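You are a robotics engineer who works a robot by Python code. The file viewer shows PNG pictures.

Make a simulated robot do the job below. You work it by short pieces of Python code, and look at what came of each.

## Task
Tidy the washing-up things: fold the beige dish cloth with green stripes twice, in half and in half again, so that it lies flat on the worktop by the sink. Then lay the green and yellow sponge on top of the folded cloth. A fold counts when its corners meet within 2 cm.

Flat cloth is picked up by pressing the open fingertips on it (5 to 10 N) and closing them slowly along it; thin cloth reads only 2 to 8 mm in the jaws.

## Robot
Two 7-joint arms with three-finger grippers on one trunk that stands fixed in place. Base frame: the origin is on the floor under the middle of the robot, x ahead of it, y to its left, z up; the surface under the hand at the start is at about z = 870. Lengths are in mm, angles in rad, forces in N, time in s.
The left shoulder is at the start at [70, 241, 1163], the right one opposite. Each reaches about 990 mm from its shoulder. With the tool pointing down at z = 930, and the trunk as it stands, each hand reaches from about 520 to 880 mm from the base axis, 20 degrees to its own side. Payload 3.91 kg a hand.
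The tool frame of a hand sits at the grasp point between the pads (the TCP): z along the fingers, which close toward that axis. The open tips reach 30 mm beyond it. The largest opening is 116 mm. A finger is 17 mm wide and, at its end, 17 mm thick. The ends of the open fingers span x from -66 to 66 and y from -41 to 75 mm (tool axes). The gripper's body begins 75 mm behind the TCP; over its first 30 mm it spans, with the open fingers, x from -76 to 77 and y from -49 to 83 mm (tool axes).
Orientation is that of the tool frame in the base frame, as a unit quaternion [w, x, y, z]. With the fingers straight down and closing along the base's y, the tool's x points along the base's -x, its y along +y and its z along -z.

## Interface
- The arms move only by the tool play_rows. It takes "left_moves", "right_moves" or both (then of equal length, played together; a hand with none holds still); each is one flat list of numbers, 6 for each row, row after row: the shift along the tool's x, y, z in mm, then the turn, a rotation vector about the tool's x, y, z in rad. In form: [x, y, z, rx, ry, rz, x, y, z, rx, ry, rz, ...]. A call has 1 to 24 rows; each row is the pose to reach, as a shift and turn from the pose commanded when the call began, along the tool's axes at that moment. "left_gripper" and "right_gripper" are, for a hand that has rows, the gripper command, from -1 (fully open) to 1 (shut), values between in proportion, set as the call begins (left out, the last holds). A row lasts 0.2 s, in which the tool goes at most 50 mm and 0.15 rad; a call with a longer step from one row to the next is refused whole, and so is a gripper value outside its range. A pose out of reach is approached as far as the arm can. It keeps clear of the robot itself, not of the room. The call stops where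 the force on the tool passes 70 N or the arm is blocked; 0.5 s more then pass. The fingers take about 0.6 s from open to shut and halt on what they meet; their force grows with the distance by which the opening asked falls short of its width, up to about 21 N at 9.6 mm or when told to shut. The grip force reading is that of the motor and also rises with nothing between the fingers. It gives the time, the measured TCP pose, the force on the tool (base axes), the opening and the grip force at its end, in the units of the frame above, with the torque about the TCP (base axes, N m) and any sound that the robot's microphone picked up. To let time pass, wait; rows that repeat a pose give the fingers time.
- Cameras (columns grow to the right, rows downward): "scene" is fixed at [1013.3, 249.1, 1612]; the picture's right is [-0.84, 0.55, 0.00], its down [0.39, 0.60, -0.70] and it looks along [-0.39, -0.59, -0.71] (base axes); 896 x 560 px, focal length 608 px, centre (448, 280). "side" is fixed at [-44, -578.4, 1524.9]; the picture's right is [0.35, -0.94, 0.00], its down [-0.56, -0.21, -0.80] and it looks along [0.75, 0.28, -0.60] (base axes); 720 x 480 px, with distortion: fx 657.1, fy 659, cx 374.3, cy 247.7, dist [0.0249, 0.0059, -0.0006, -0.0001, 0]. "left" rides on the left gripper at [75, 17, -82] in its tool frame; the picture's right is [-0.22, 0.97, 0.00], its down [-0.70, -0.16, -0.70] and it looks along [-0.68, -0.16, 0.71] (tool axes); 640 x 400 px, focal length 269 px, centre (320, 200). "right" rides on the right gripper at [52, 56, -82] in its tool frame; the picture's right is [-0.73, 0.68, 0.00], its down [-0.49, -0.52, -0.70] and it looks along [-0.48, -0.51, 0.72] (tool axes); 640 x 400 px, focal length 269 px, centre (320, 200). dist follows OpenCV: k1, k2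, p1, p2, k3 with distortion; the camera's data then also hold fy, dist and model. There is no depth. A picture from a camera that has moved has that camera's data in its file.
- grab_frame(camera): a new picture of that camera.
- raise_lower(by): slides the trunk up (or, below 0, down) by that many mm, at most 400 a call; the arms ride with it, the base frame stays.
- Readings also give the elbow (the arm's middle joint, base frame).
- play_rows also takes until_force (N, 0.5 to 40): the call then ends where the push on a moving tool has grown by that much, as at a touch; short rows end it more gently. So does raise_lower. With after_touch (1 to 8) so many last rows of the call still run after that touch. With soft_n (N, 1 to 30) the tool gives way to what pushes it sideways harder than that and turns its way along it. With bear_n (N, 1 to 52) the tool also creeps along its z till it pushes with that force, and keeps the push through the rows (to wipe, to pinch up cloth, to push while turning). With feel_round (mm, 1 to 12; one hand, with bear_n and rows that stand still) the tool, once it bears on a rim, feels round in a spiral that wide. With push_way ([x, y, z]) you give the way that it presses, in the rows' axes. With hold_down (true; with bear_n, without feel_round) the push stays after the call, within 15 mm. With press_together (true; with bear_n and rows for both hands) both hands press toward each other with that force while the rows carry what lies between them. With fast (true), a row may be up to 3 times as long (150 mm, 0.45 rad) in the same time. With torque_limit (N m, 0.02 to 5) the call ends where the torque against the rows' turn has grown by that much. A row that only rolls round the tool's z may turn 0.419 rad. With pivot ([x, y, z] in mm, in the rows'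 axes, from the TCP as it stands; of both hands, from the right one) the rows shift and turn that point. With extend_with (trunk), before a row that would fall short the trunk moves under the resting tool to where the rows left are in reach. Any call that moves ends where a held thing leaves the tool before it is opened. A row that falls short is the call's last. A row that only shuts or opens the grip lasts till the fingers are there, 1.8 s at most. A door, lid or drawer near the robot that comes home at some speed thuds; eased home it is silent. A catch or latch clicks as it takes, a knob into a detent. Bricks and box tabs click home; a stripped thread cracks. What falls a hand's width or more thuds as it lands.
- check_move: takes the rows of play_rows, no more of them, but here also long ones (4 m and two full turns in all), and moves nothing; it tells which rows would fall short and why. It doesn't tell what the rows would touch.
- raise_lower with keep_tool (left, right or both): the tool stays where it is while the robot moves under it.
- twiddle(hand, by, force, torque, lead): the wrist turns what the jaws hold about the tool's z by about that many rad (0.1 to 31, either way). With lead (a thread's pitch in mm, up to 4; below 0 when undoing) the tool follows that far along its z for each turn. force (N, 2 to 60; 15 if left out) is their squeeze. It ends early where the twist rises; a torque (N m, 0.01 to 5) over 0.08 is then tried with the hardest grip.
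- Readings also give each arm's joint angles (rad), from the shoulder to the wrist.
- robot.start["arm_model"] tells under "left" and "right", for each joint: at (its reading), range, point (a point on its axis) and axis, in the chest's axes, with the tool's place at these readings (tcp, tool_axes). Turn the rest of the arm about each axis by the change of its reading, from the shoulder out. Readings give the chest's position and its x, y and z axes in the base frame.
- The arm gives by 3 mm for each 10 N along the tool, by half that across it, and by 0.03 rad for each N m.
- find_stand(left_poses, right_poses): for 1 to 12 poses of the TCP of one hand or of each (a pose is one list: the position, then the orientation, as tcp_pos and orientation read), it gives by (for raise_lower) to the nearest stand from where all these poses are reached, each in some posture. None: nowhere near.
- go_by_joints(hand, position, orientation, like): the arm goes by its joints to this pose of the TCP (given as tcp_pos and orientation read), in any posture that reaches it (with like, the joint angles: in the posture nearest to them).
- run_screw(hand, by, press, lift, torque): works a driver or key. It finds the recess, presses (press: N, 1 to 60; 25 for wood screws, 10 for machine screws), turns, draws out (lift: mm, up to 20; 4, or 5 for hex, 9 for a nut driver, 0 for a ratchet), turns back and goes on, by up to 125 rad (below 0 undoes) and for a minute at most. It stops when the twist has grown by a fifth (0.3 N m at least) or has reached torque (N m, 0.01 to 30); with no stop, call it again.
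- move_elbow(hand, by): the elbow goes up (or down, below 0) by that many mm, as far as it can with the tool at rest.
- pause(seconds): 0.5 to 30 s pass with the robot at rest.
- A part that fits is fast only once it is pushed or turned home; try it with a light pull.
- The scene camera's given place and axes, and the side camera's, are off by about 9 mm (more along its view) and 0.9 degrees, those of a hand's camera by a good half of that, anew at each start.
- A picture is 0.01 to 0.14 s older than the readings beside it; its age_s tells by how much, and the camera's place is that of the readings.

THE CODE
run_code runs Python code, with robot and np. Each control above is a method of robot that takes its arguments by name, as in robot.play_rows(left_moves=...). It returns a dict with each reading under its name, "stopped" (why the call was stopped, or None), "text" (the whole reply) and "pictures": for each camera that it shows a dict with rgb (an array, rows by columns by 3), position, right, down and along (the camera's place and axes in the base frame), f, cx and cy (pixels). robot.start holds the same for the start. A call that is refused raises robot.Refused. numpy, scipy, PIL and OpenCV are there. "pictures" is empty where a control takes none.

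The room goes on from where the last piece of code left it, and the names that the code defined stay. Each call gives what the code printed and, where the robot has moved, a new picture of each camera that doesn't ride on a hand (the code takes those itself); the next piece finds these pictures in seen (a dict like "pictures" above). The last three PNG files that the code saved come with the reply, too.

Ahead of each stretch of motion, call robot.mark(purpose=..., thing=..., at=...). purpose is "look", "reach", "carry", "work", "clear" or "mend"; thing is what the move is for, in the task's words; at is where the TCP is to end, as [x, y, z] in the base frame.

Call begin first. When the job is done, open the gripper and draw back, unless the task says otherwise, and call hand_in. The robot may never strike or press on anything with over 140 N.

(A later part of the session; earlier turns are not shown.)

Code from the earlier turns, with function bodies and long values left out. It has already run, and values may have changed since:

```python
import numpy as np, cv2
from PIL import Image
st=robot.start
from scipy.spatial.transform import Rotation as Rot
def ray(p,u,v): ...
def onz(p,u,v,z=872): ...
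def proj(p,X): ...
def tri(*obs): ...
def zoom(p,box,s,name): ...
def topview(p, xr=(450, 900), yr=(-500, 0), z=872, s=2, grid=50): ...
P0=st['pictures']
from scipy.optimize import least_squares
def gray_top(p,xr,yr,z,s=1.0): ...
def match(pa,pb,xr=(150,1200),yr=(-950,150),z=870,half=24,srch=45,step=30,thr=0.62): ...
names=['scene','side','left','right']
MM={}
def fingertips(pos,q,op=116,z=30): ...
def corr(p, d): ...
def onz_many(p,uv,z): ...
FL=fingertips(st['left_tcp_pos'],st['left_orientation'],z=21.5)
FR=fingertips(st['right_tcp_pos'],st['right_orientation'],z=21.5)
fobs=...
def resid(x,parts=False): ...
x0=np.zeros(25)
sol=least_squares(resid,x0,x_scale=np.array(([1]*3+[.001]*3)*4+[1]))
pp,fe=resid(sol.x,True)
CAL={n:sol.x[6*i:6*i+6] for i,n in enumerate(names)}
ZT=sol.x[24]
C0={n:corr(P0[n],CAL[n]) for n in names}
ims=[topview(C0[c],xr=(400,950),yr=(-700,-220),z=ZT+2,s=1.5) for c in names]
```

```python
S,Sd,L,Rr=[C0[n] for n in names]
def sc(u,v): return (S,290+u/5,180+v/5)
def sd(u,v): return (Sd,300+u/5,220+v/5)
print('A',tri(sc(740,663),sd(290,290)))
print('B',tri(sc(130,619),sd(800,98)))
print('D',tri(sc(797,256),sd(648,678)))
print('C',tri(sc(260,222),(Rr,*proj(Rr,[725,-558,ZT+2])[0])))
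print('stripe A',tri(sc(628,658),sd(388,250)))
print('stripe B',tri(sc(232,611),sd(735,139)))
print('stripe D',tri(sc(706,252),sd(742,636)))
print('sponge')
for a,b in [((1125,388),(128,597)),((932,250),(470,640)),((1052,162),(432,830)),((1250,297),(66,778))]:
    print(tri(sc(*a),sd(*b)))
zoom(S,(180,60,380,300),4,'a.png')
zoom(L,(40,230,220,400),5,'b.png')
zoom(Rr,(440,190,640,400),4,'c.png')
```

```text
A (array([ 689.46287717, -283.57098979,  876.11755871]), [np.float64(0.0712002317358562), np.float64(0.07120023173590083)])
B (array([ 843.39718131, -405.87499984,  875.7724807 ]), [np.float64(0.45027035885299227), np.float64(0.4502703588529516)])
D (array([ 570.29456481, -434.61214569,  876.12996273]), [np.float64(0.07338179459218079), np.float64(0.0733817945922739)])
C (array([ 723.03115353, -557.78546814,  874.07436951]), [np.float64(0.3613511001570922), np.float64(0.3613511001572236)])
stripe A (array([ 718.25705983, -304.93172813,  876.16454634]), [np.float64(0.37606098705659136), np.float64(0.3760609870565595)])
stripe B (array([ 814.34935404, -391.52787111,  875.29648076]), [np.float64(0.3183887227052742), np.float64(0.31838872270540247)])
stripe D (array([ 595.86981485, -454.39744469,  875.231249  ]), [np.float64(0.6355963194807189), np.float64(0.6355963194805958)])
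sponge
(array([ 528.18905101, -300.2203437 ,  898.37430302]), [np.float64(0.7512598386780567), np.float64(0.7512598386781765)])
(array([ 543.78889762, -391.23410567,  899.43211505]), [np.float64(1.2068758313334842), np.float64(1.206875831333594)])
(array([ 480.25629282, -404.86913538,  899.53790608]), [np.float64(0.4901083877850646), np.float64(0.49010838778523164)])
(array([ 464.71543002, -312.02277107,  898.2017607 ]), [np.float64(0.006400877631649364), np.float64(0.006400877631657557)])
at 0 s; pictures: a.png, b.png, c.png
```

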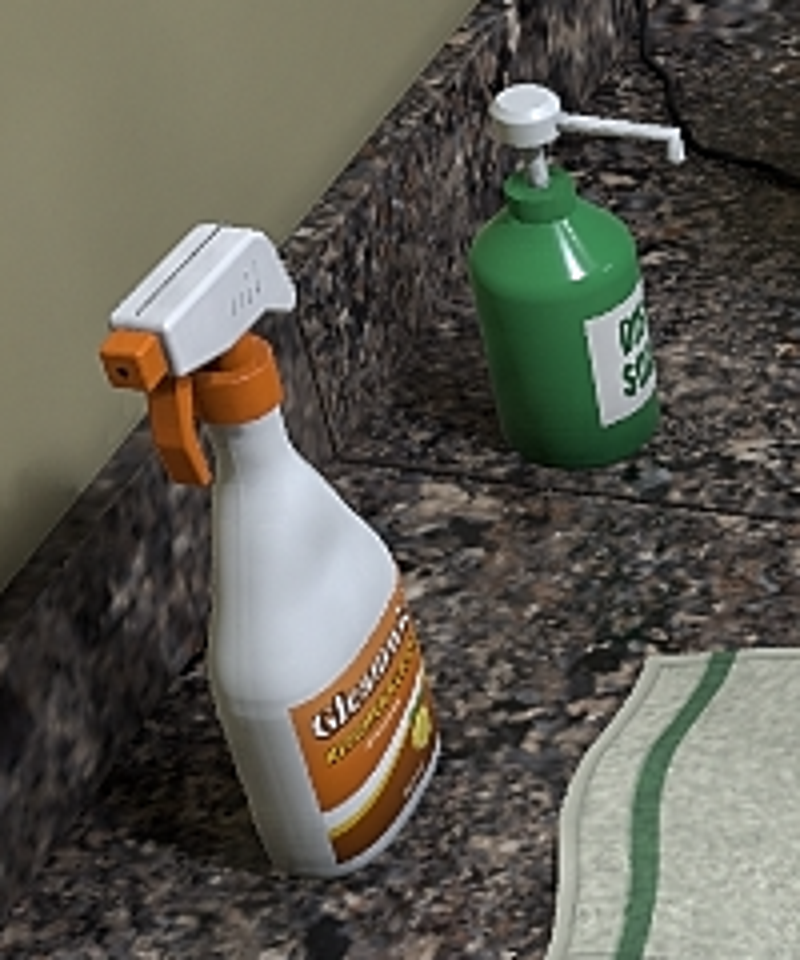

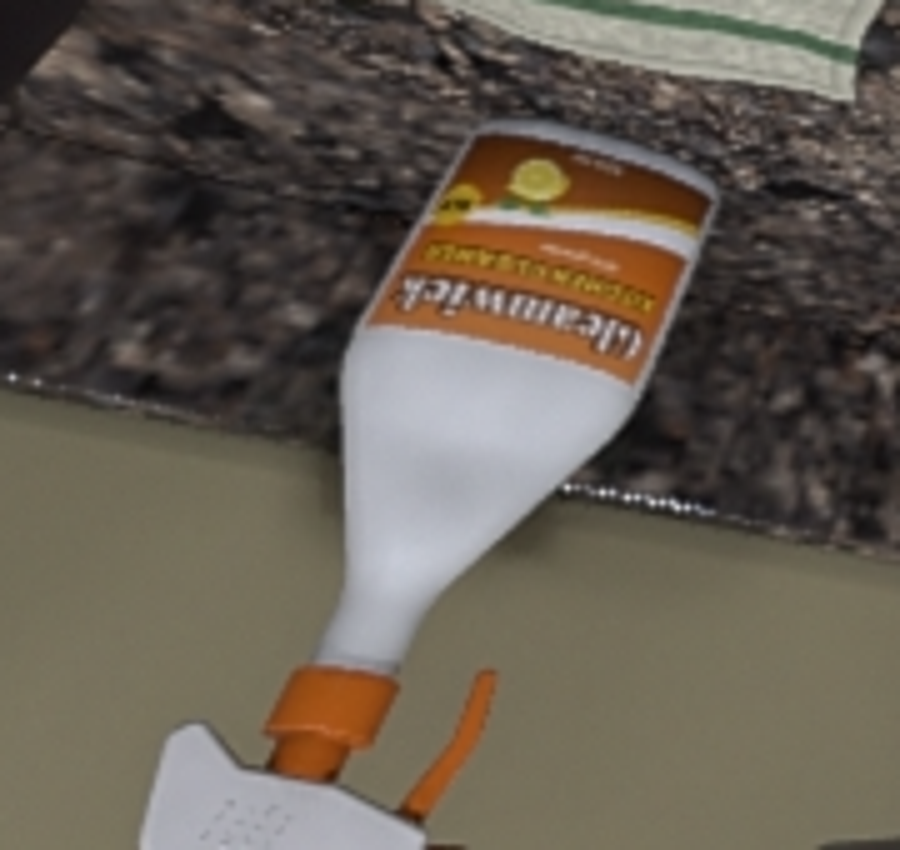

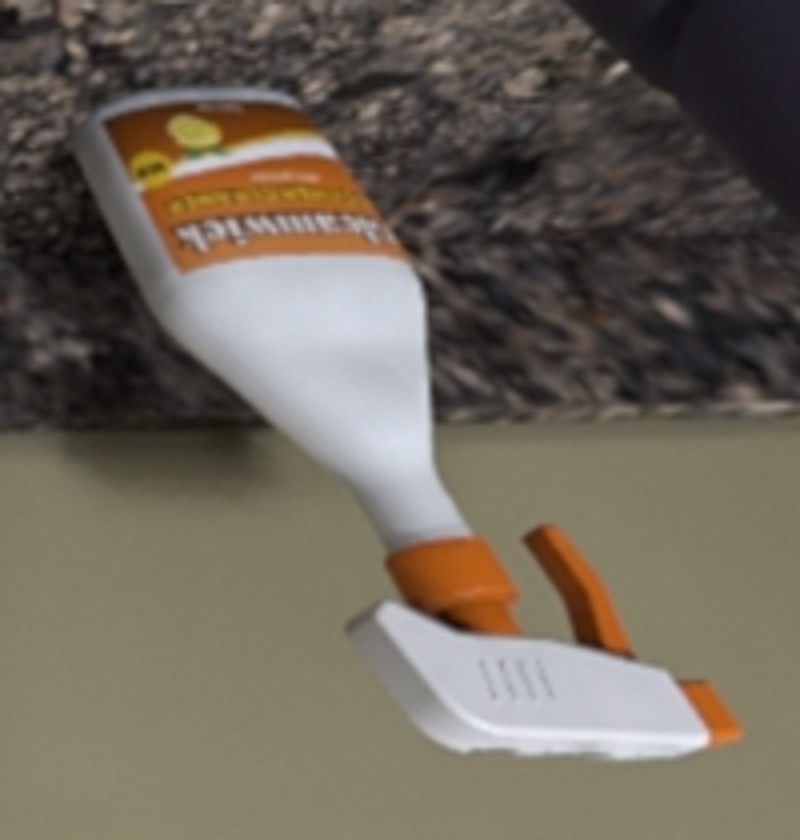

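```python
CA=np.array([689.5,-283.6]);CB=np.array([843.4,-405.9]);CC=np.array([722.5,-558.0]);CD=np.array([570.3,-434.6])
O=(CA+CB+CC+CD)/4
U=(CB-CA+CC-CD);U/=np.linalg.norm(U);V=np.array([U[1],-U[0]])
print(O,U,V)
def W(u,v,z): return np.array([*(O+u*U+v*V),z])
def UV(X): d=np.array(X)[:2]-O;return np.array([d@U,d@V])
def clothview(p,z=875,ur=(-150,150),vr=(-150,150),s=2.4,grid=25,marks=()):
    # up=+u, right=+v
    us=np.arange(ur[1],ur[0],-1/s);vs=np.arange(vr[0],vr[1],1/s)
    Vv,Uu=np.meshgrid(vs,us)
    XY=O+Uu.ravel()[:,None]*U+Vv.ravel()[:,None]*V
    Pw=np.c_[XY,np.full(len(XY),z)]
    uv=proj(p,Pw).reshape(*Uu.shape,2).astype(np.float32)
    uv[(((Pw-p['position'])@p['along'])<5).reshape(Uu.shape)]=-10
    im=cv2.remap(np.ascontiguousarray(p['rgb']),uv[...,0]-0.5,uv[...,1]-0.5,cv2.INTER_CUBIC)
    ov=im.copy()
    for a in range(int(np.ceil(ur[0]/grid)*grid),ur[1],grid):
        r=int((ur[1]-a)*s);cv2.line(ov,(0,r),(im.shape[1],r),(0,255,255),1)
    for a in range(int(np.ceil(vr[0]/grid)*grid),vr[1],grid):
        c=int((a-vr[0])*s);cv2.line(ov,(c,0),(c,im.shape[0]),(0,255,255),1)
    im=cv2.addWeighted(im,0.75,ov,0.25,0)
    for a in range(int(np.ceil(ur[0]/grid)*grid),ur[1],grid):
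        r=int((ur[1]-a)*s);cv2.putText(im,str(a),(2,r-2),0,0.4,(255,255,0),1)
    for a in range(int(np.ceil(vr[0]/grid)*grid),vr[1],grid):
        c=int((a-vr[0])*s);cv2.putText(im,str(a),(c+2,12),0,0.4,(255,255,0),1)
    for m in marks:
        cv2.circle(im,(int((m[1]-vr[0])*s),int((ur[1]-m[0])*s)),int((m[2] if len(m)>2 else 2)*s),(255,0,0),1)
    return im
def grab(c,n=1):
    ps=[robot.grab_frame(camera=c)['pictures'][c] for _ in range(n)]
    p=dict(ps[-1]);p['rgb']=np.mean([q['rgb'] for q in ps],0).round().astype(np.uint8)
    return corr(p,CAL[c])
Image.fromarray(np.hstack([clothview(S),clothview(L)])).save('a.png')
print('bottle nozzle',tri((S,180+122/4,60+372/4),(Rr,440+735/4,190+720/4)))
print('bottle tail',tri((S,180+288/4,60+308/4),(Rr,440+385/4,190+602/4)))
print('kettle',onz(S,435,122,880),'soap',onz(S,325,163,870))
def q2R(q): return Rot.from_quat([q[1],q[2],q[3],q[0]])
def R2q(R): x,y,z,w=R.as_quat();return [float(w),float(x),float(y),float(z)]
RD=Rot.from_matrix(np.diag([-1.,1,-1]))
def yawR(deg): return Rot.from_euler('z',deg,degrees=True)*RD
cmd={'p':np.array(st['right_tcp_pos'],float),'R':q2R(st['right_orientation'])}
def rows_of(poses):
    out=[]
    for p,R in poses:
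        out+=list(cmd['R'].inv().apply(np.array(p)-cmd['p']))+list((cmd['R'].inv()*R).as_rotvec())
    return [float(x) for x in out]
PSI1=np.degrees(np.arctan2(-U[1],-U[0]))-90;print(PSI1)
R1=yawR(PSI1)
print(robot.check_move(right_moves=rows_of([(W(0,0,1020),R1),(W(100,0,950),R1),(W(105,0,900),R1)]))['text'])
```

```text
[ 706.425 -420.525] [ 0.77984869 -0.62596806] [-0.62596806 -0.77984869]
bottle nozzle (array([ 909.52689198, -501.68336987, 1131.38408242]), [np.float64(0.10730128333405864), np.float64(0.10730128333426912)])
bottle tail (array([ 837.08995698, -563.59315315, 1096.63730147]), [np.float64(0.07933757998153848), np.float64(0.07933757998124805)])
kettle [ 405.18706952 -747.78406676  880.        ] soap [ 666.98875143 -753.47398708  870.        ]
51.246723999273996
every row is in reach
at 0 s; pictures: scene, side, a.png
```

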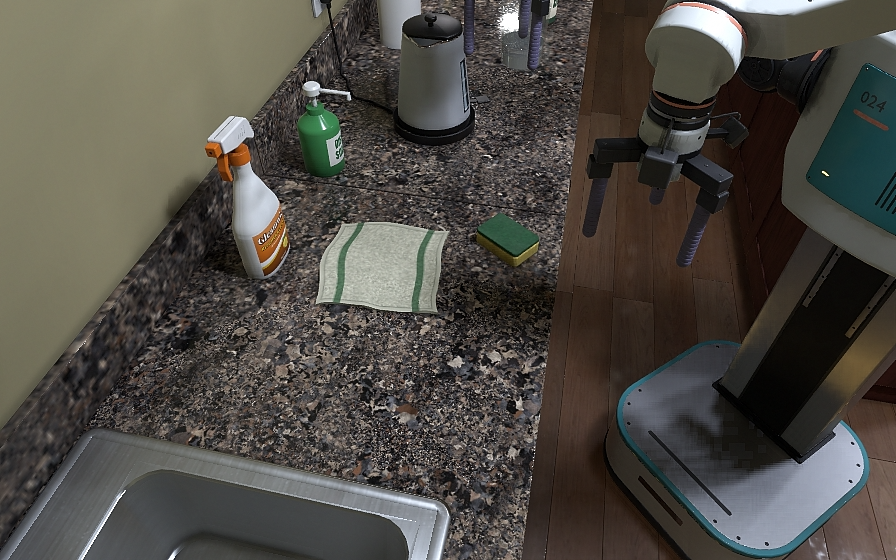

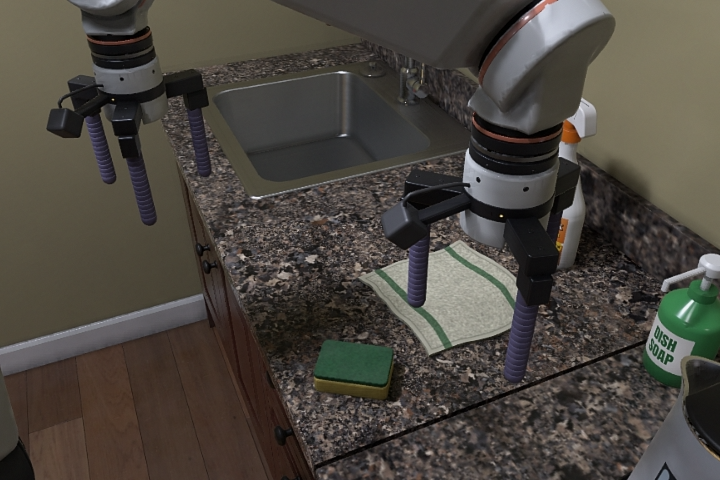

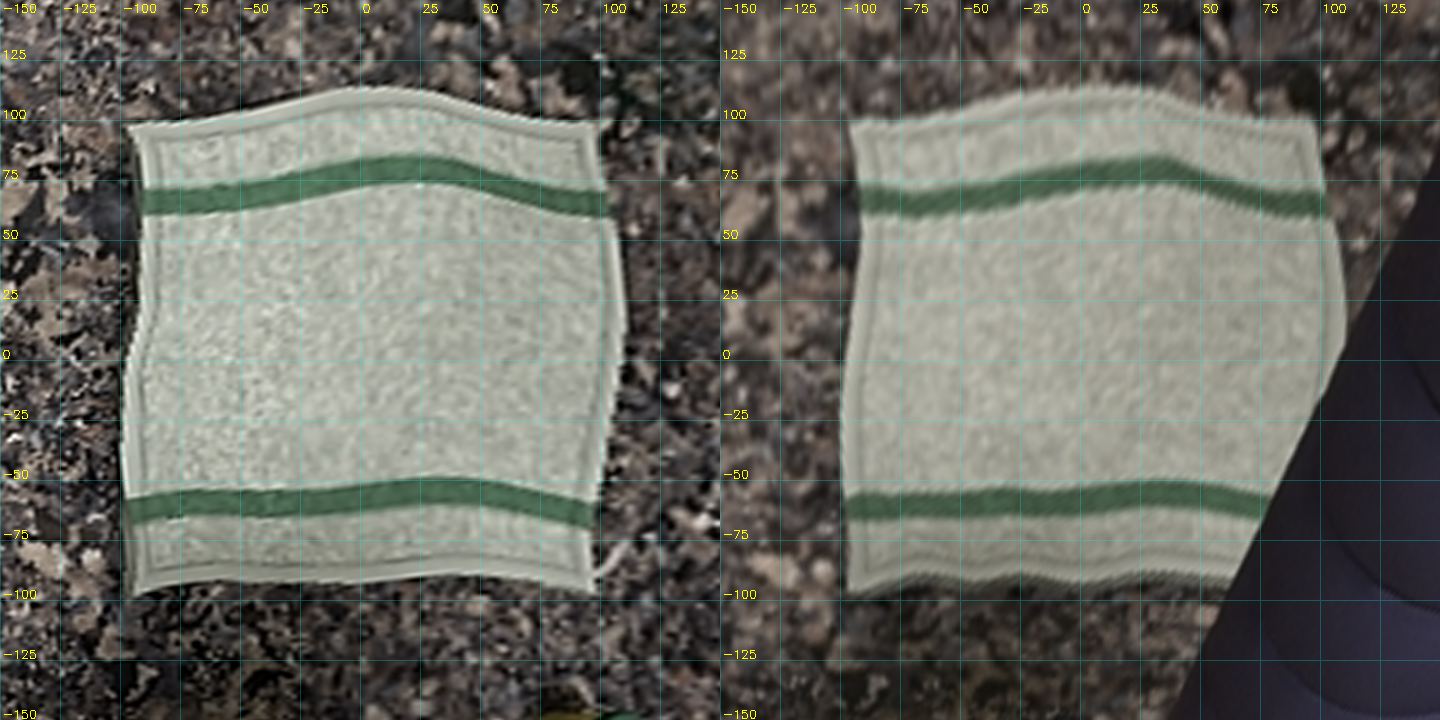

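```python
from scipy.spatial.transform import Slerp
U3=np.r_[U,0];V3=np.r_[V,0];Z3=np.array([0,0,1.])
def lean(R,d,deg):
    # lean the wrist toward horizontal direction d by deg
    return Rot.from_rotvec(np.cross(Z3,d)*np.radians(deg))*R
def gcmd(w): return float(np.clip(1-2*w/116,-1,1))
def bez(ctrl,t):
    P=[np.array(c,float) for c in ctrl]
    while len(P)>1: P=[(1-t)*a+t*b for a,b in zip(P,P[1:])]
    return P[0]
def curve(ctrl,R1,n,R0=None,rot_end=0.85,ease=0.6):
    R0=R0 or cmd['R'];ts=np.linspace(0,1,400);pts=np.array([bez(ctrl,t) for t in ts])
    sl=np.r_[0,np.cumsum(np.linalg.norm(np.diff(pts,axis=0),axis=1))];sl/=sl[-1]
    SL=Slerp([0,1],Rot.concatenate([R0,R1]));out=[]
    for i in range(1,n+1):
        x=i/n;e=(1-ease)*x+ease*(3*x*x-2*x**3)
        out.append((bez(ctrl,np.interp(e,sl,ts)),SL(min(1,e/rot_end))))
    return out
LAST={}
def show(r):
    p=np.array(r['right_tcp_pos']);R=q2R(r['right_orientation'])
    print('t',r['time_s'],'stop',r['stopped'],'tcp',p,'uv',UV(p).round(1),'zaxis(u,v)',np.degrees([R.apply([0,0,1])@U3,R.apply([0,0,1])@V3]).round(1),'F',r['right_ft_force'],'T',r['right_torque'],'open',r['right_opening'],'gf',r['right_finger_force'])
def play(poses,grip=None,resync=False,**kw):
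    a=dict(right_moves=rows_of(poses),**kw)
    if grip is not None: a['right_gripper']=gcmd(grip)
    r=robot.play_rows(**a);LAST['r']=r
    cmd['p'],cmd['R']=np.array(poses[-1][0],float),poses[-1][1]
    if resync or r['stopped']:
        cmd['p']=np.array(r['right_tcp_pos'],float)
    show(r);return r
PSI1=np.degrees(np.arctan2(V[1],V[0]))%360-210;print(PSI1)
RG1=lean(yawR(PSI1-3),-V3,2.0)
G1=W(0,-91.5,918)
poses=curve([cmd['p'],cmd['p']+[170,80,-10],G1+[-20,-10,130],G1],RG1,15)
print(max(np.linalg.norm(a[0]-b[0]) for a,b in zip(poses,poses[1:])))
def tips_at(p,R,op):
    r=op/2+8.5
    return np.array([p+R.apply([r*np.cos(a),r*np.sin(a),21.5]) for a in np.radians([90,210,330])])
for X in tips_at(G1,RG1,54): print(UV(X).round(1),X[2]-8.5)
print(robot.check_move(right_moves=rows_of(poses))['text'])
print(robot.check_move(right_moves=rows_of([(G1,RG1),(W(0,0,980),RG1),(W(0,100,915),lean(yawR(PSI1),V3,30))]))['text'])
```

```text
21.246723999274025
43.60398604543322
[ -29.8 -110.1] 887.3383264177565
[  31.6 -106.9] 887.4506338009132
[ -1.9 -55.3] 889.2503314385986
every row is in reach
every row is in reach
at 0 s; pictures: scene, side
```

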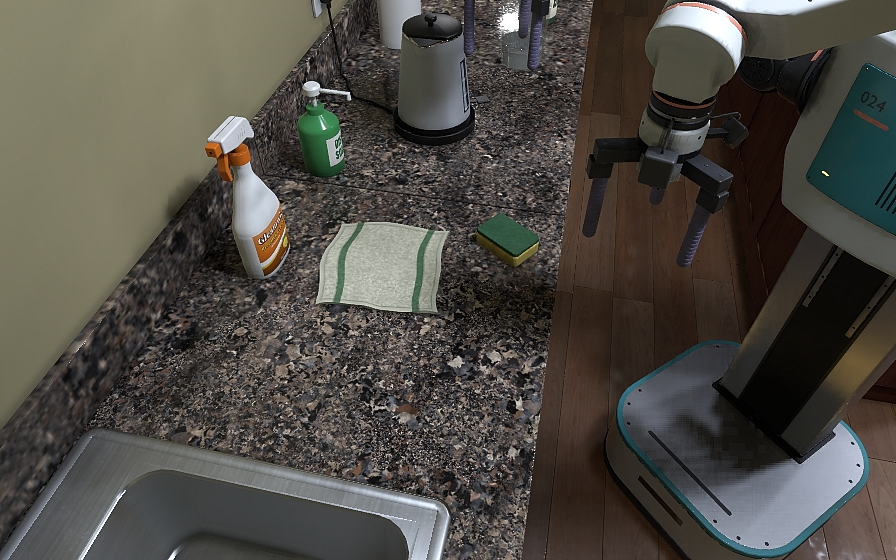

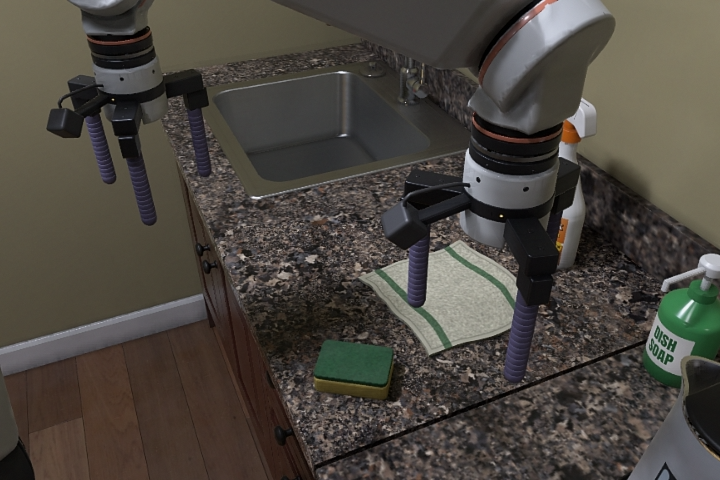

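```python
robot.mark(purpose='reach',thing='beige dish cloth with green stripes',at=[float(x) for x in W(0,-91.5,903)])
r=play(poses,grip=54)
pr=grab('right',2);pl=grab('left',2);ps=grab('scene',2)
Image.fromarray(np.hstack([pr['rgb'],pl['rgb']])).save('a.png')
mk=[(*UV(X),8.5) for X in tips_at(np.array(r['right_tcp_pos']),q2R(r['right_orientation']),r['right_opening'])]
Image.fromarray(np.hstack([clothview(pr,marks=mk),clothview(ps,marks=mk)])).save('b.png')
print(r['text'])
```

```text
t 4.2 stop None tcp [ 763.6 -347.8  919. ] uv [ -0.9 -92.5] zaxis(u,v) [-0.2  1.8] F [-0.3, 0.0, -0.8] T [0.02, 0.01, -0.01] open 54.6 gf 0.0
time_s: 4.2
left_tcp_pos: [505.5, -95.4, 1125.2]
left_orientation: [-0.001, 0.001, 1.0, 0.0]
left_ft_force: [1.2, -0.6, -0.7]
left_torque: [-0.02, -0.02, -0.03]
left_opening: 116.1
left_finger_force: 0.1
left_joint angles: [2.728, -0.148, 0.724, 1.597, 0.195, -1.349, 1.18]
left_elbow: [238.4, 165.8, 1483.9]
right_tcp_pos: [763.6, -347.8, 919.0]
right_orientation: [-0.013, -0.158, 0.987, -0.009]
right_ft_force: [-0.3, 0.0, -0.8]
right_torque: [0.02, 0.01, -0.01]
right_opening: 54.6
right_finger_force: 0.0
right_joint angles: [2.014, -0.059, -0.417, 0.986, 0.791, -1.321, -0.279]
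right_elbow: [414.1, -233.3, 1295.8]
right joints allow a turn about the tool's z of: [3.316, -3.316]
trunk travel left (down, up): [-700.0, 140.0]
chest position: [4.9, -0.5, 1163.1]
chest axes: [[1.0, 0.0, -0.0044], [0.0, 1.0, 0.0011], [0.0044, -0.0011, 1.0]]
at 4 s; pictures: scene, side, a.png, b.png
```

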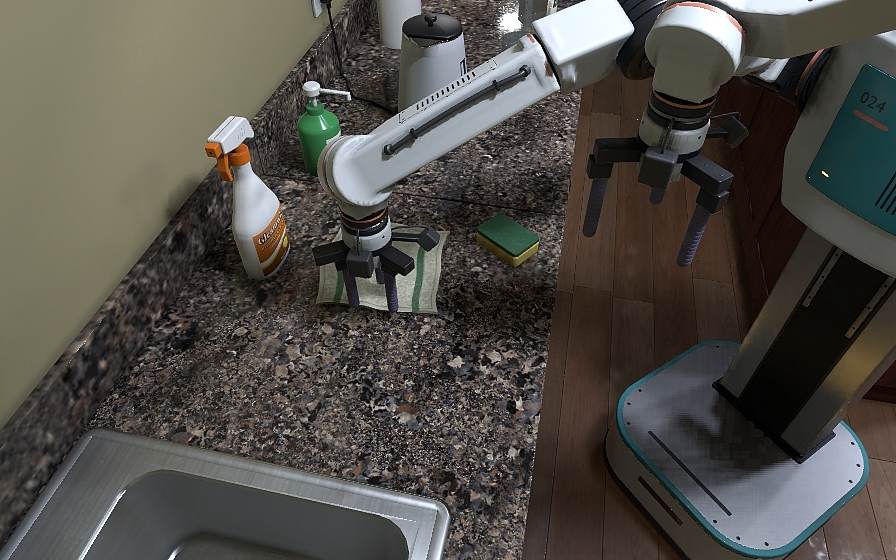

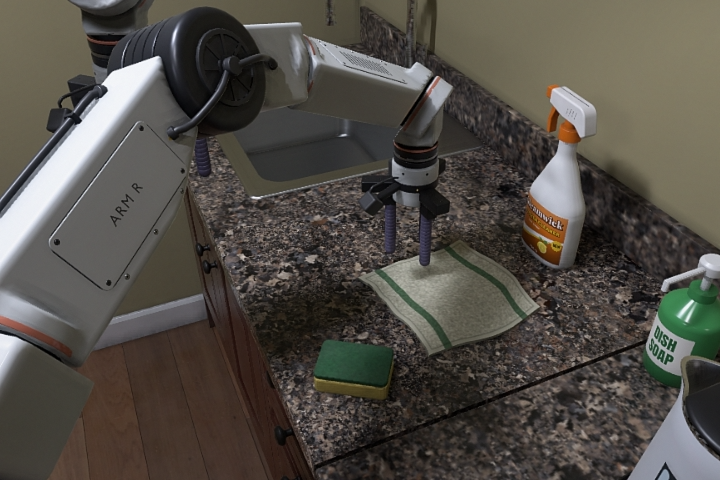

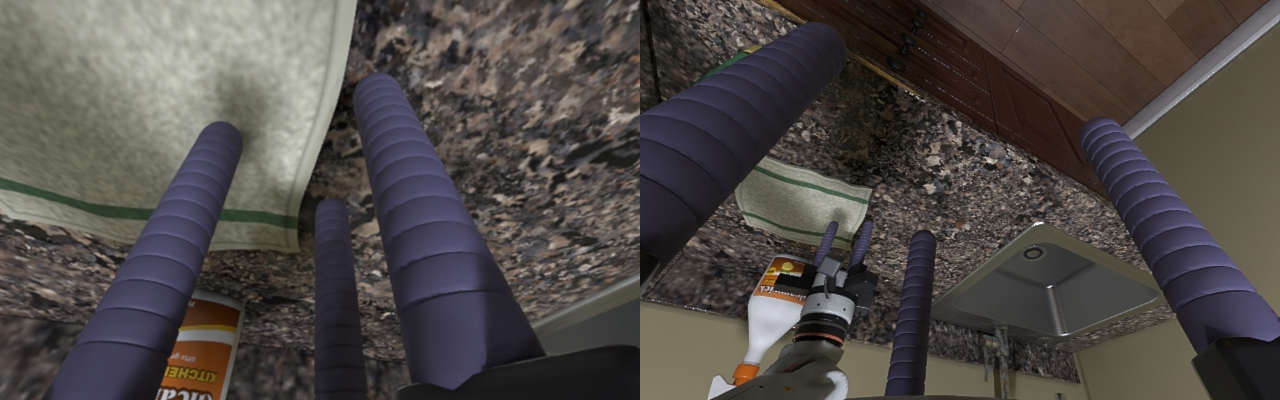

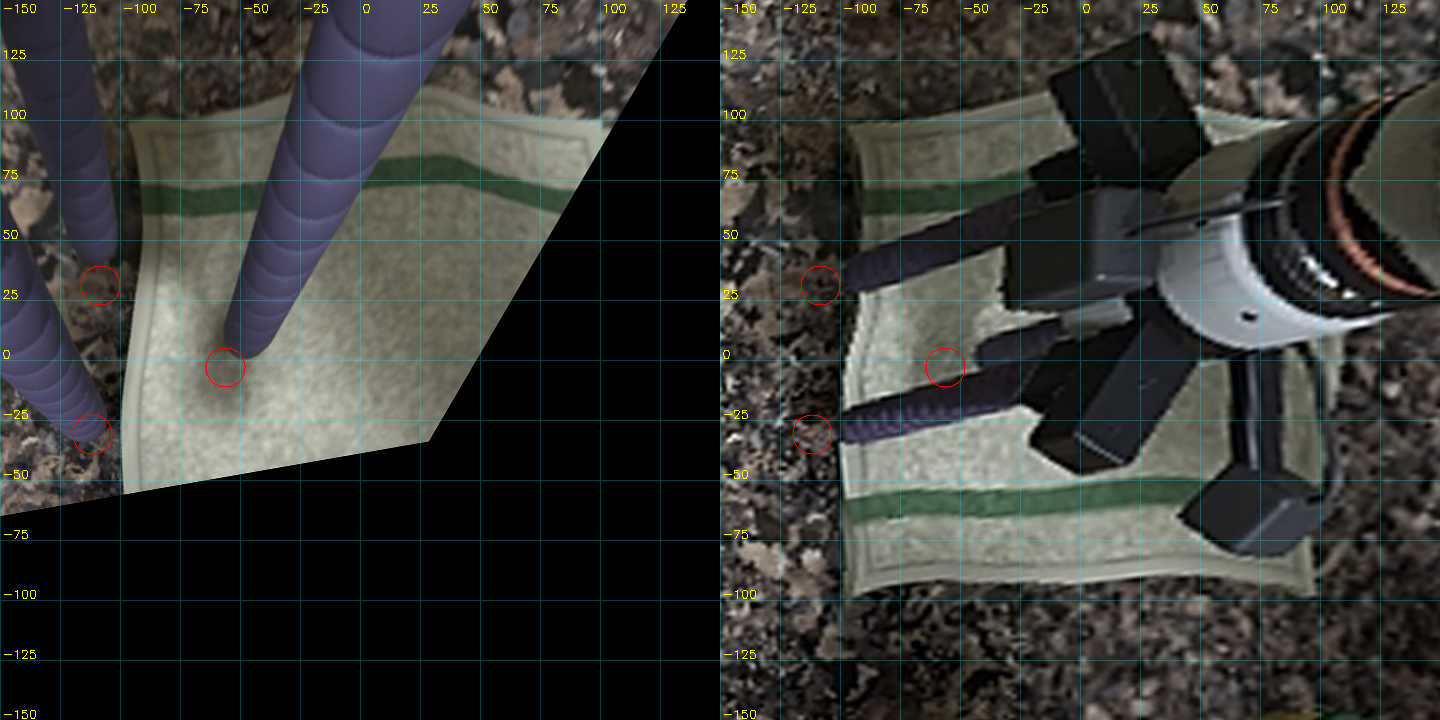

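```python
poses=[(W(1,-89.5,z),RG1) for z in (910,905,901,897)]
r=play(poses,until_force=4,resync=True)
print(r['text'])
pr=grab('right',2);Image.fromarray(pr['rgb']).resize((1280,800),Image.BICUBIC).save('a.png')
```

```text
t 6.0 stop stopped in row 4 (right hand): the force on the tool changed by as much as was asked; the commanded pose now lies on the row's line, as far along as the tool got tcp [ 763.1 -348.8  902.2] uv [ -0.7 -91.4] zaxis(u,v) [-0.3  1.9] F [-0.4, -0.5, 1.5] T [-0.02, 0.04, 0.01] open 54.6 gf 0.0
time_s: 6.0
left_tcp_pos: [505.6, -95.4, 1125.1]
left_orientation: [-0.001, 0.001, 1.0, 0.0]
left_ft_force: [0.4, 0.1, -0.9]
left_torque: [0.01, 0.0, 0.0]
left_opening: 116.1
left_finger_force: 0.1
left_joint angles: [2.728, -0.148, 0.724, 1.597, 0.195, -1.349, 1.18]
left_elbow: [238.4, 165.8, 1483.9]
right_tcp_pos: [763.1, -348.8, 902.2]
right_orientation: [-0.014, -0.158, 0.987, -0.009]
right_ft_force: [-0.4, -0.5, 1.5]
right_torque: [-0.02, 0.04, 0.01]
right_opening: 54.6
right_finger_force: 0.0
right_joint angles: [1.984, -0.056, -0.412, 0.976, 0.782, -1.297, -0.286]
right_elbow: [419.2, -235.4, 1283.6]
right joints allow a turn about the tool's z of: [2.967, -3.316]
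trunk travel left (down, up): [-700.0, 140.0]
chest position: [4.8, -0.5, 1163.1]
chest axes: [[1.0, 0.0, -0.0043], [0.0, 1.0, 0.001], [0.0043, -0.001, 1.0]]
stopped in row 4 (right hand): the force on the tool changed by as much as was asked; the commanded pose now lies on the row's line, as far along as the tool got
at 6 s; pictures: scene, side, a.png
```

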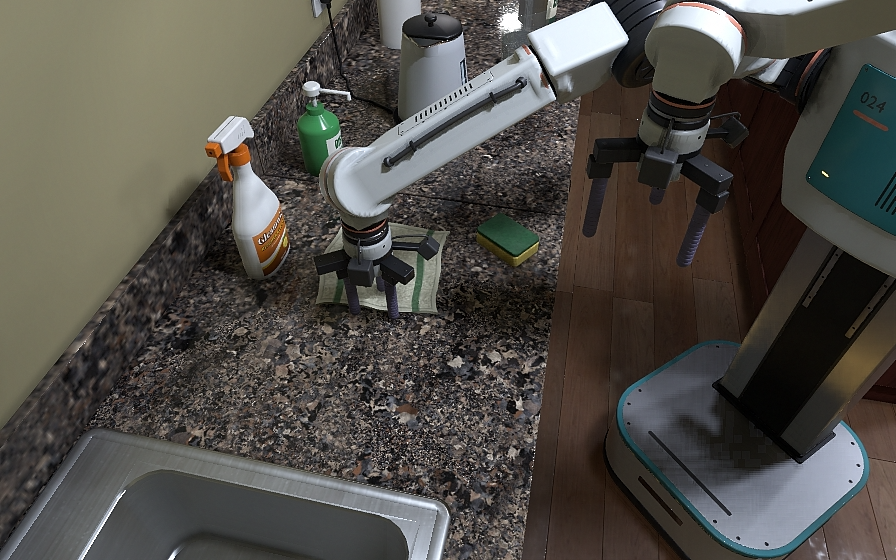

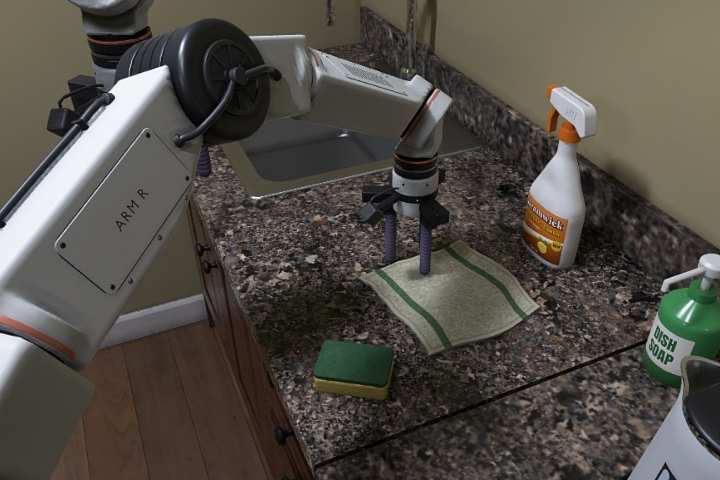

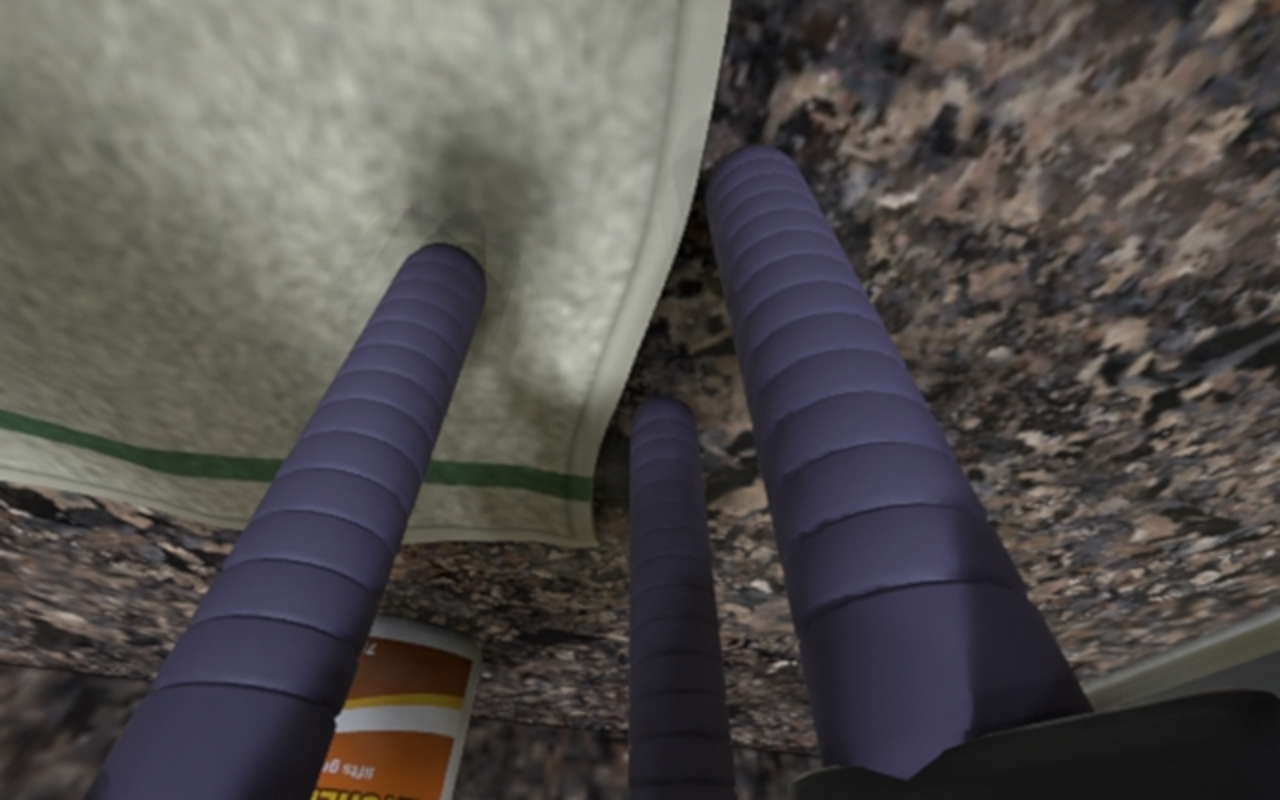

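```python
robot.mark(purpose='work',thing='beige dish cloth with green stripes',at=[float(x) for x in W(1,-68,902)])
def relrow(d): return [float(x) for x in np.r_[cmd['R'].inv().apply(d),0,0,0]]
def pinch_step(w,d,force=6,n=2):
    rows=[]
    for i in range(n): rows+=relrow(np.array(d)*min(1,(i+1)/max(1,n-1)))
    r=robot.play_rows(right_moves=rows,right_gripper=gcmd(w),bear_n=force);LAST['r']=r
    cmd['p']=np.array(r['right_tcp_pos'],float);show(r);return r
ims=[]
w0=54
for w in (46,38,30):
    r=pinch_step(w,V3*(w0-w)/2);w0=w
    ims.append(grab('right')['rgb'])
print(r['text'])
Image.fromarray(np.hstack(ims[:2])).save('a.png')
Image.fromarray(ims[-1]).resize((1280,800),Image.BICUBIC).save('b.png')
```

```text
t 7.1 stop None tcp [ 760.4 -351.8  901.8] uv [ -0.9 -87.4] zaxis(u,v) [0.1 2.1] F [-0.4, 0.4, 3.3] T [-0.05, 0.05, -0.01] open 45.6 gf 0.1
t 7.7 stop None tcp [ 759.  -353.1  901.6] uv [ -1.2 -85.5] zaxis(u,v) [0.1 2.3] F [1.6, 0.5, 4.3] T [-0.07, 0.07, 0.02] open 37.4 gf 0.1
t 8.4 stop None tcp [ 756.  -356.1  901.6] uv [ -1.7 -81.3] zaxis(u,v) [0.1 2.1] F [0.5, -0.1, 5.5] T [-0.07, 0.09, 0.02] open 29.9 gf 0.1
time_s: 8.4
left_tcp_pos: [505.6, -95.2, 1125.2]
left_orientation: [-0.001, 0.001, 1.0, 0.0]
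left_ft_force: [0.1, 0.7, -0.1]
left_torque: [0.02, 0.01, 0.01]
left_opening: 116.1
left_finger_force: 0.1
left_joint angles: [2.726, -0.148, 0.724, 1.595, 0.195, -1.349, 1.18]
left_elbow: [239.0, 164.0, 1487.0]
right_tcp_pos: [756.0, -356.1, 901.6]
right_orientation: [-0.013, -0.161, 0.987, -0.013]
right_ft_force: [0.5, -0.1, 5.5]
right_torque: [-0.07, 0.09, 0.02]
right_opening: 29.9
right_finger_force: 0.1
right_joint angles: [2.002, -0.052, -0.415, 1.016, 0.771, -1.269, -0.319]
right_elbow: [418.5, -238.4, 1290.8]
right joints allow a turn about the tool's z of: [3.142, -3.316]
trunk travel left (down, up): [-700.0, 140.0]
chest position: [4.5, -0.1, 1163.2]
chest axes: [[1.0, 0.0, -0.004], [0.0, 1.0, 0.0007], [0.004, -0.0007, 1.0]]
at 8 s; pictures: scene, side, a.png, b.png
```

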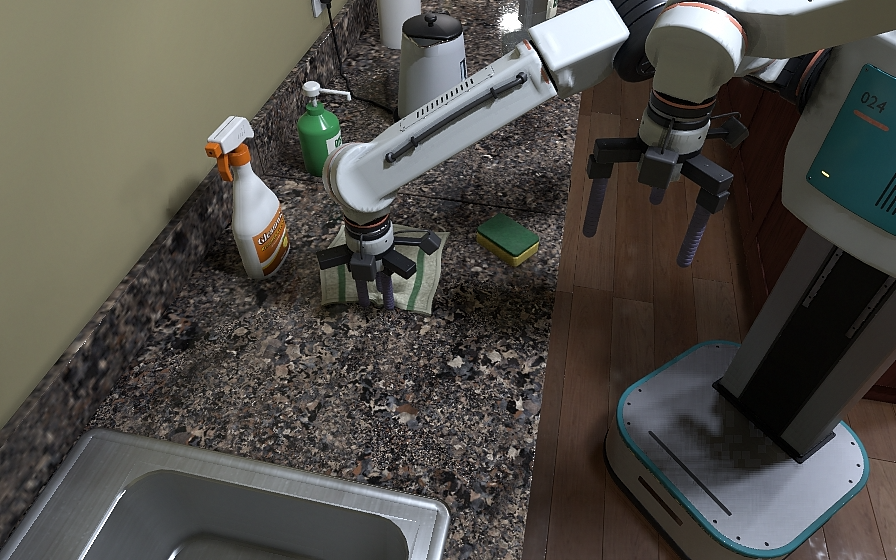

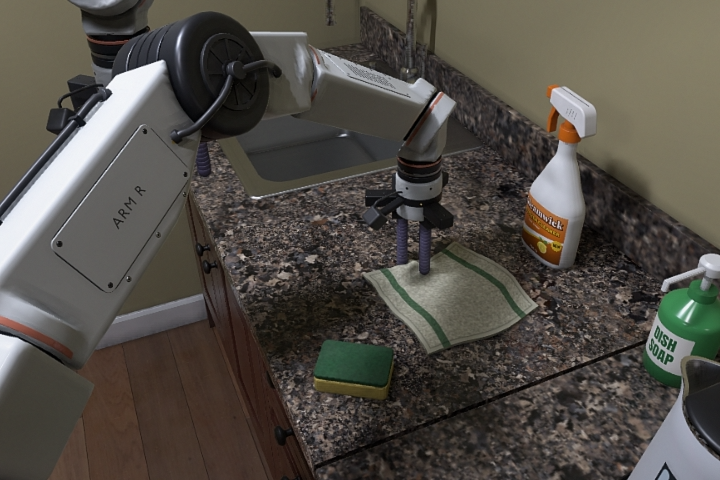

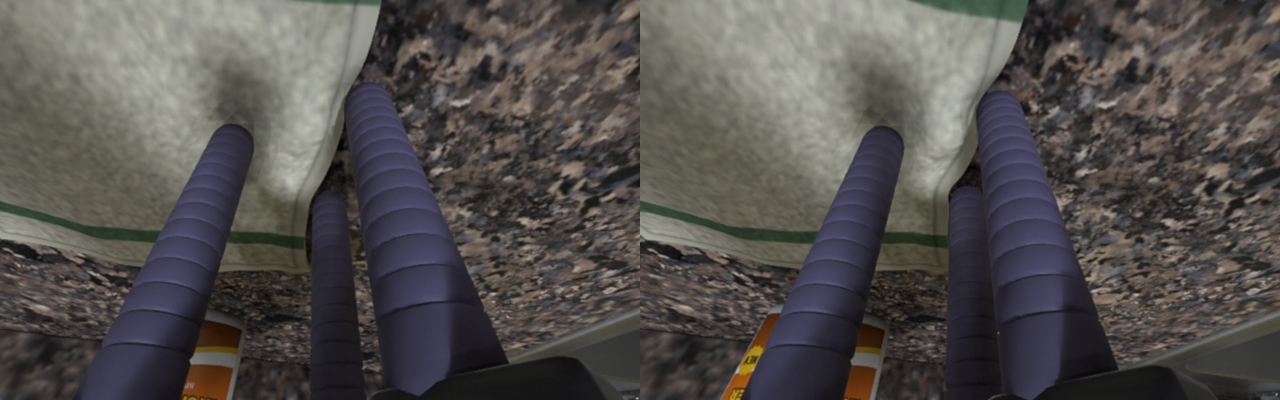

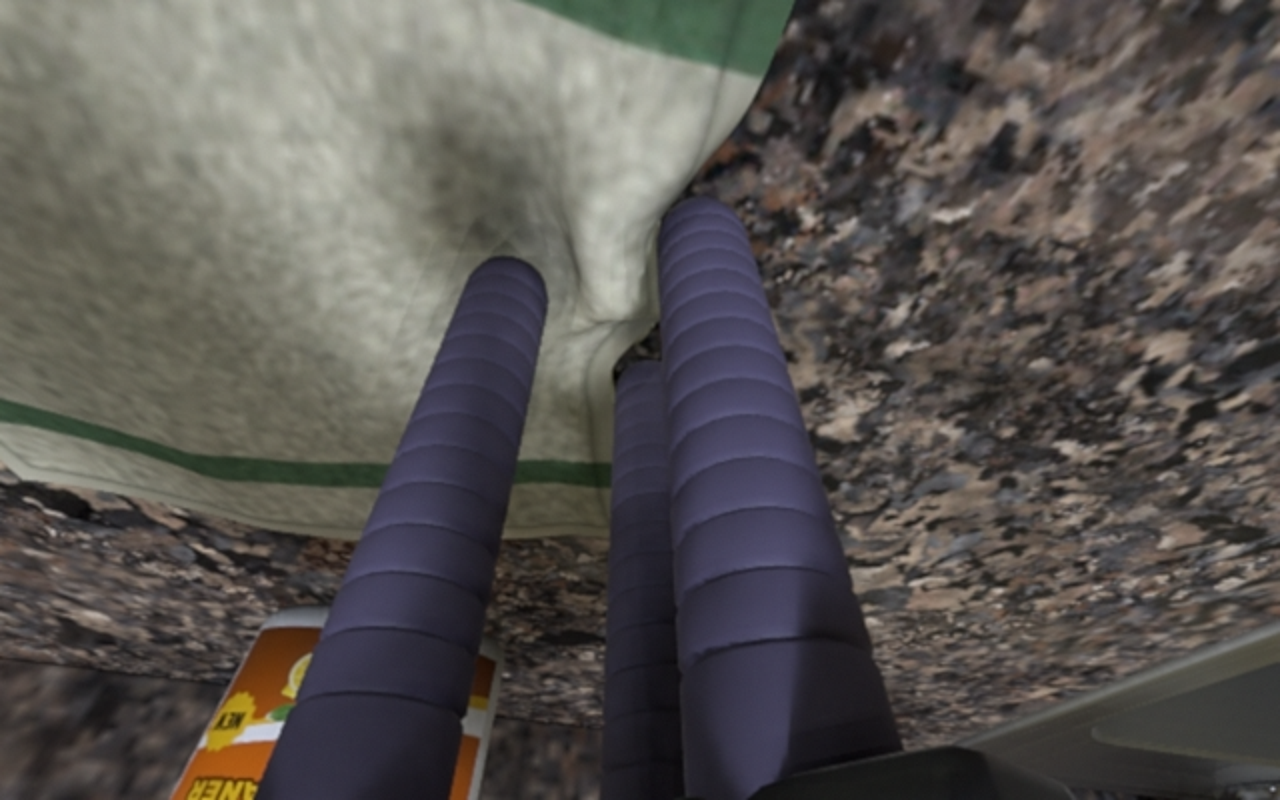

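```python
ims=[]
for w,d in ((22,4),(14,4),(6,3),(0,0)):
    r=pinch_step(w,V3*d,force=6.5,n=2 if w else 3)
    ims.append(grab('right')['rgb'])
print(r['text'])
Image.fromarray(np.vstack([np.hstack(ims[:2]),np.hstack(ims[2:])])).save('a.png')
ps=grab('scene',2);pd=grab('side',2);pl=grab('left',2)
Image.fromarray(np.hstack([clothview(pd),clothview(pl)])).save('b.png')
zoom(pd,(340,200,560,370),5,'c.png')
```

```text
t 9.0 stop None tcp [ 753.5 -359.9  902.3] uv [ -1.2 -76.7] zaxis(u,v) [0.  2.2] F [0.9, 1.8, 7.3] T [-0.08, 0.06, 0.01] open 21.5 gf 0.1
t 9.6 stop None tcp [ 751.3 -363.   901. ] uv [ -1. -73.] zaxis(u,v) [0.1 1.8] F [-0.6, 2.1, 6.4] T [-0.02, 0.06, -0.02] open 14.1 gf 1.0
t 10.2 stop None tcp [ 749.1 -365.6  901.6] uv [ -1.1 -69.5] zaxis(u,v) [0.1 1.6] F [1.4, 1.3, 7.5] T [-0.06, 0.03, -0.02] open 10.0 gf 7.8
t 11.0 stop None tcp [ 748.7 -365.8  901.6] uv [ -1.3 -69.1] zaxis(u,v) [0.2 1.6] F [1.0, 0.3, 7.1] T [-0.04, 0.0, -0.04] open 9.3 gf 21.2
time_s: 11.0
left_tcp_pos: [505.3, -95.2, 1125.3]
left_orientation: [-0.001, 0.001, 1.0, 0.0]
left_ft_force: [-0.1, 0.4, -0.4]
left_mean force: [-0.5, -0.26, 0.14]
left_torque: [-0.02, 0.05, -0.01]
left_opening: 116.1
left_finger_force: 0.1
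left_joint angles: [2.726, -0.148, 0.724, 1.595, 0.195, -1.349, 1.18]
left_elbow: [239.0, 164.0, 1487.0]
right_tcp_pos: [748.7, -365.8, 901.6]
right_orientation: [-0.009, -0.16, 0.987, -0.011]
right_ft_force: [1.0, 0.3, 7.1]
right_mean force: [0.9, 1.19, 6.27]
right_torque: [-0.04, 0.0, -0.04]
right_opening: 9.3
right_finger_force: 21.2
right_joint angles: [2.023, -0.042, -0.415, 1.058, 0.764, -1.237, -0.356]
right_elbow: [414.8, -238.2, 1297.4]
right joints allow a turn about the tool's z of: [3.316, -3.316]
trunk travel left (down, up): [-700.0, 140.0]
chest position: [4.4, -1.7, 1162.0]
chest axes: [[1.0, 0.0, -0.0039], [0.0, 1.0, 0.0007], [0.0039, -0.0007, 1.0]]
at 11 s; pictures: scene, side, a.png, b.png, c.png
```

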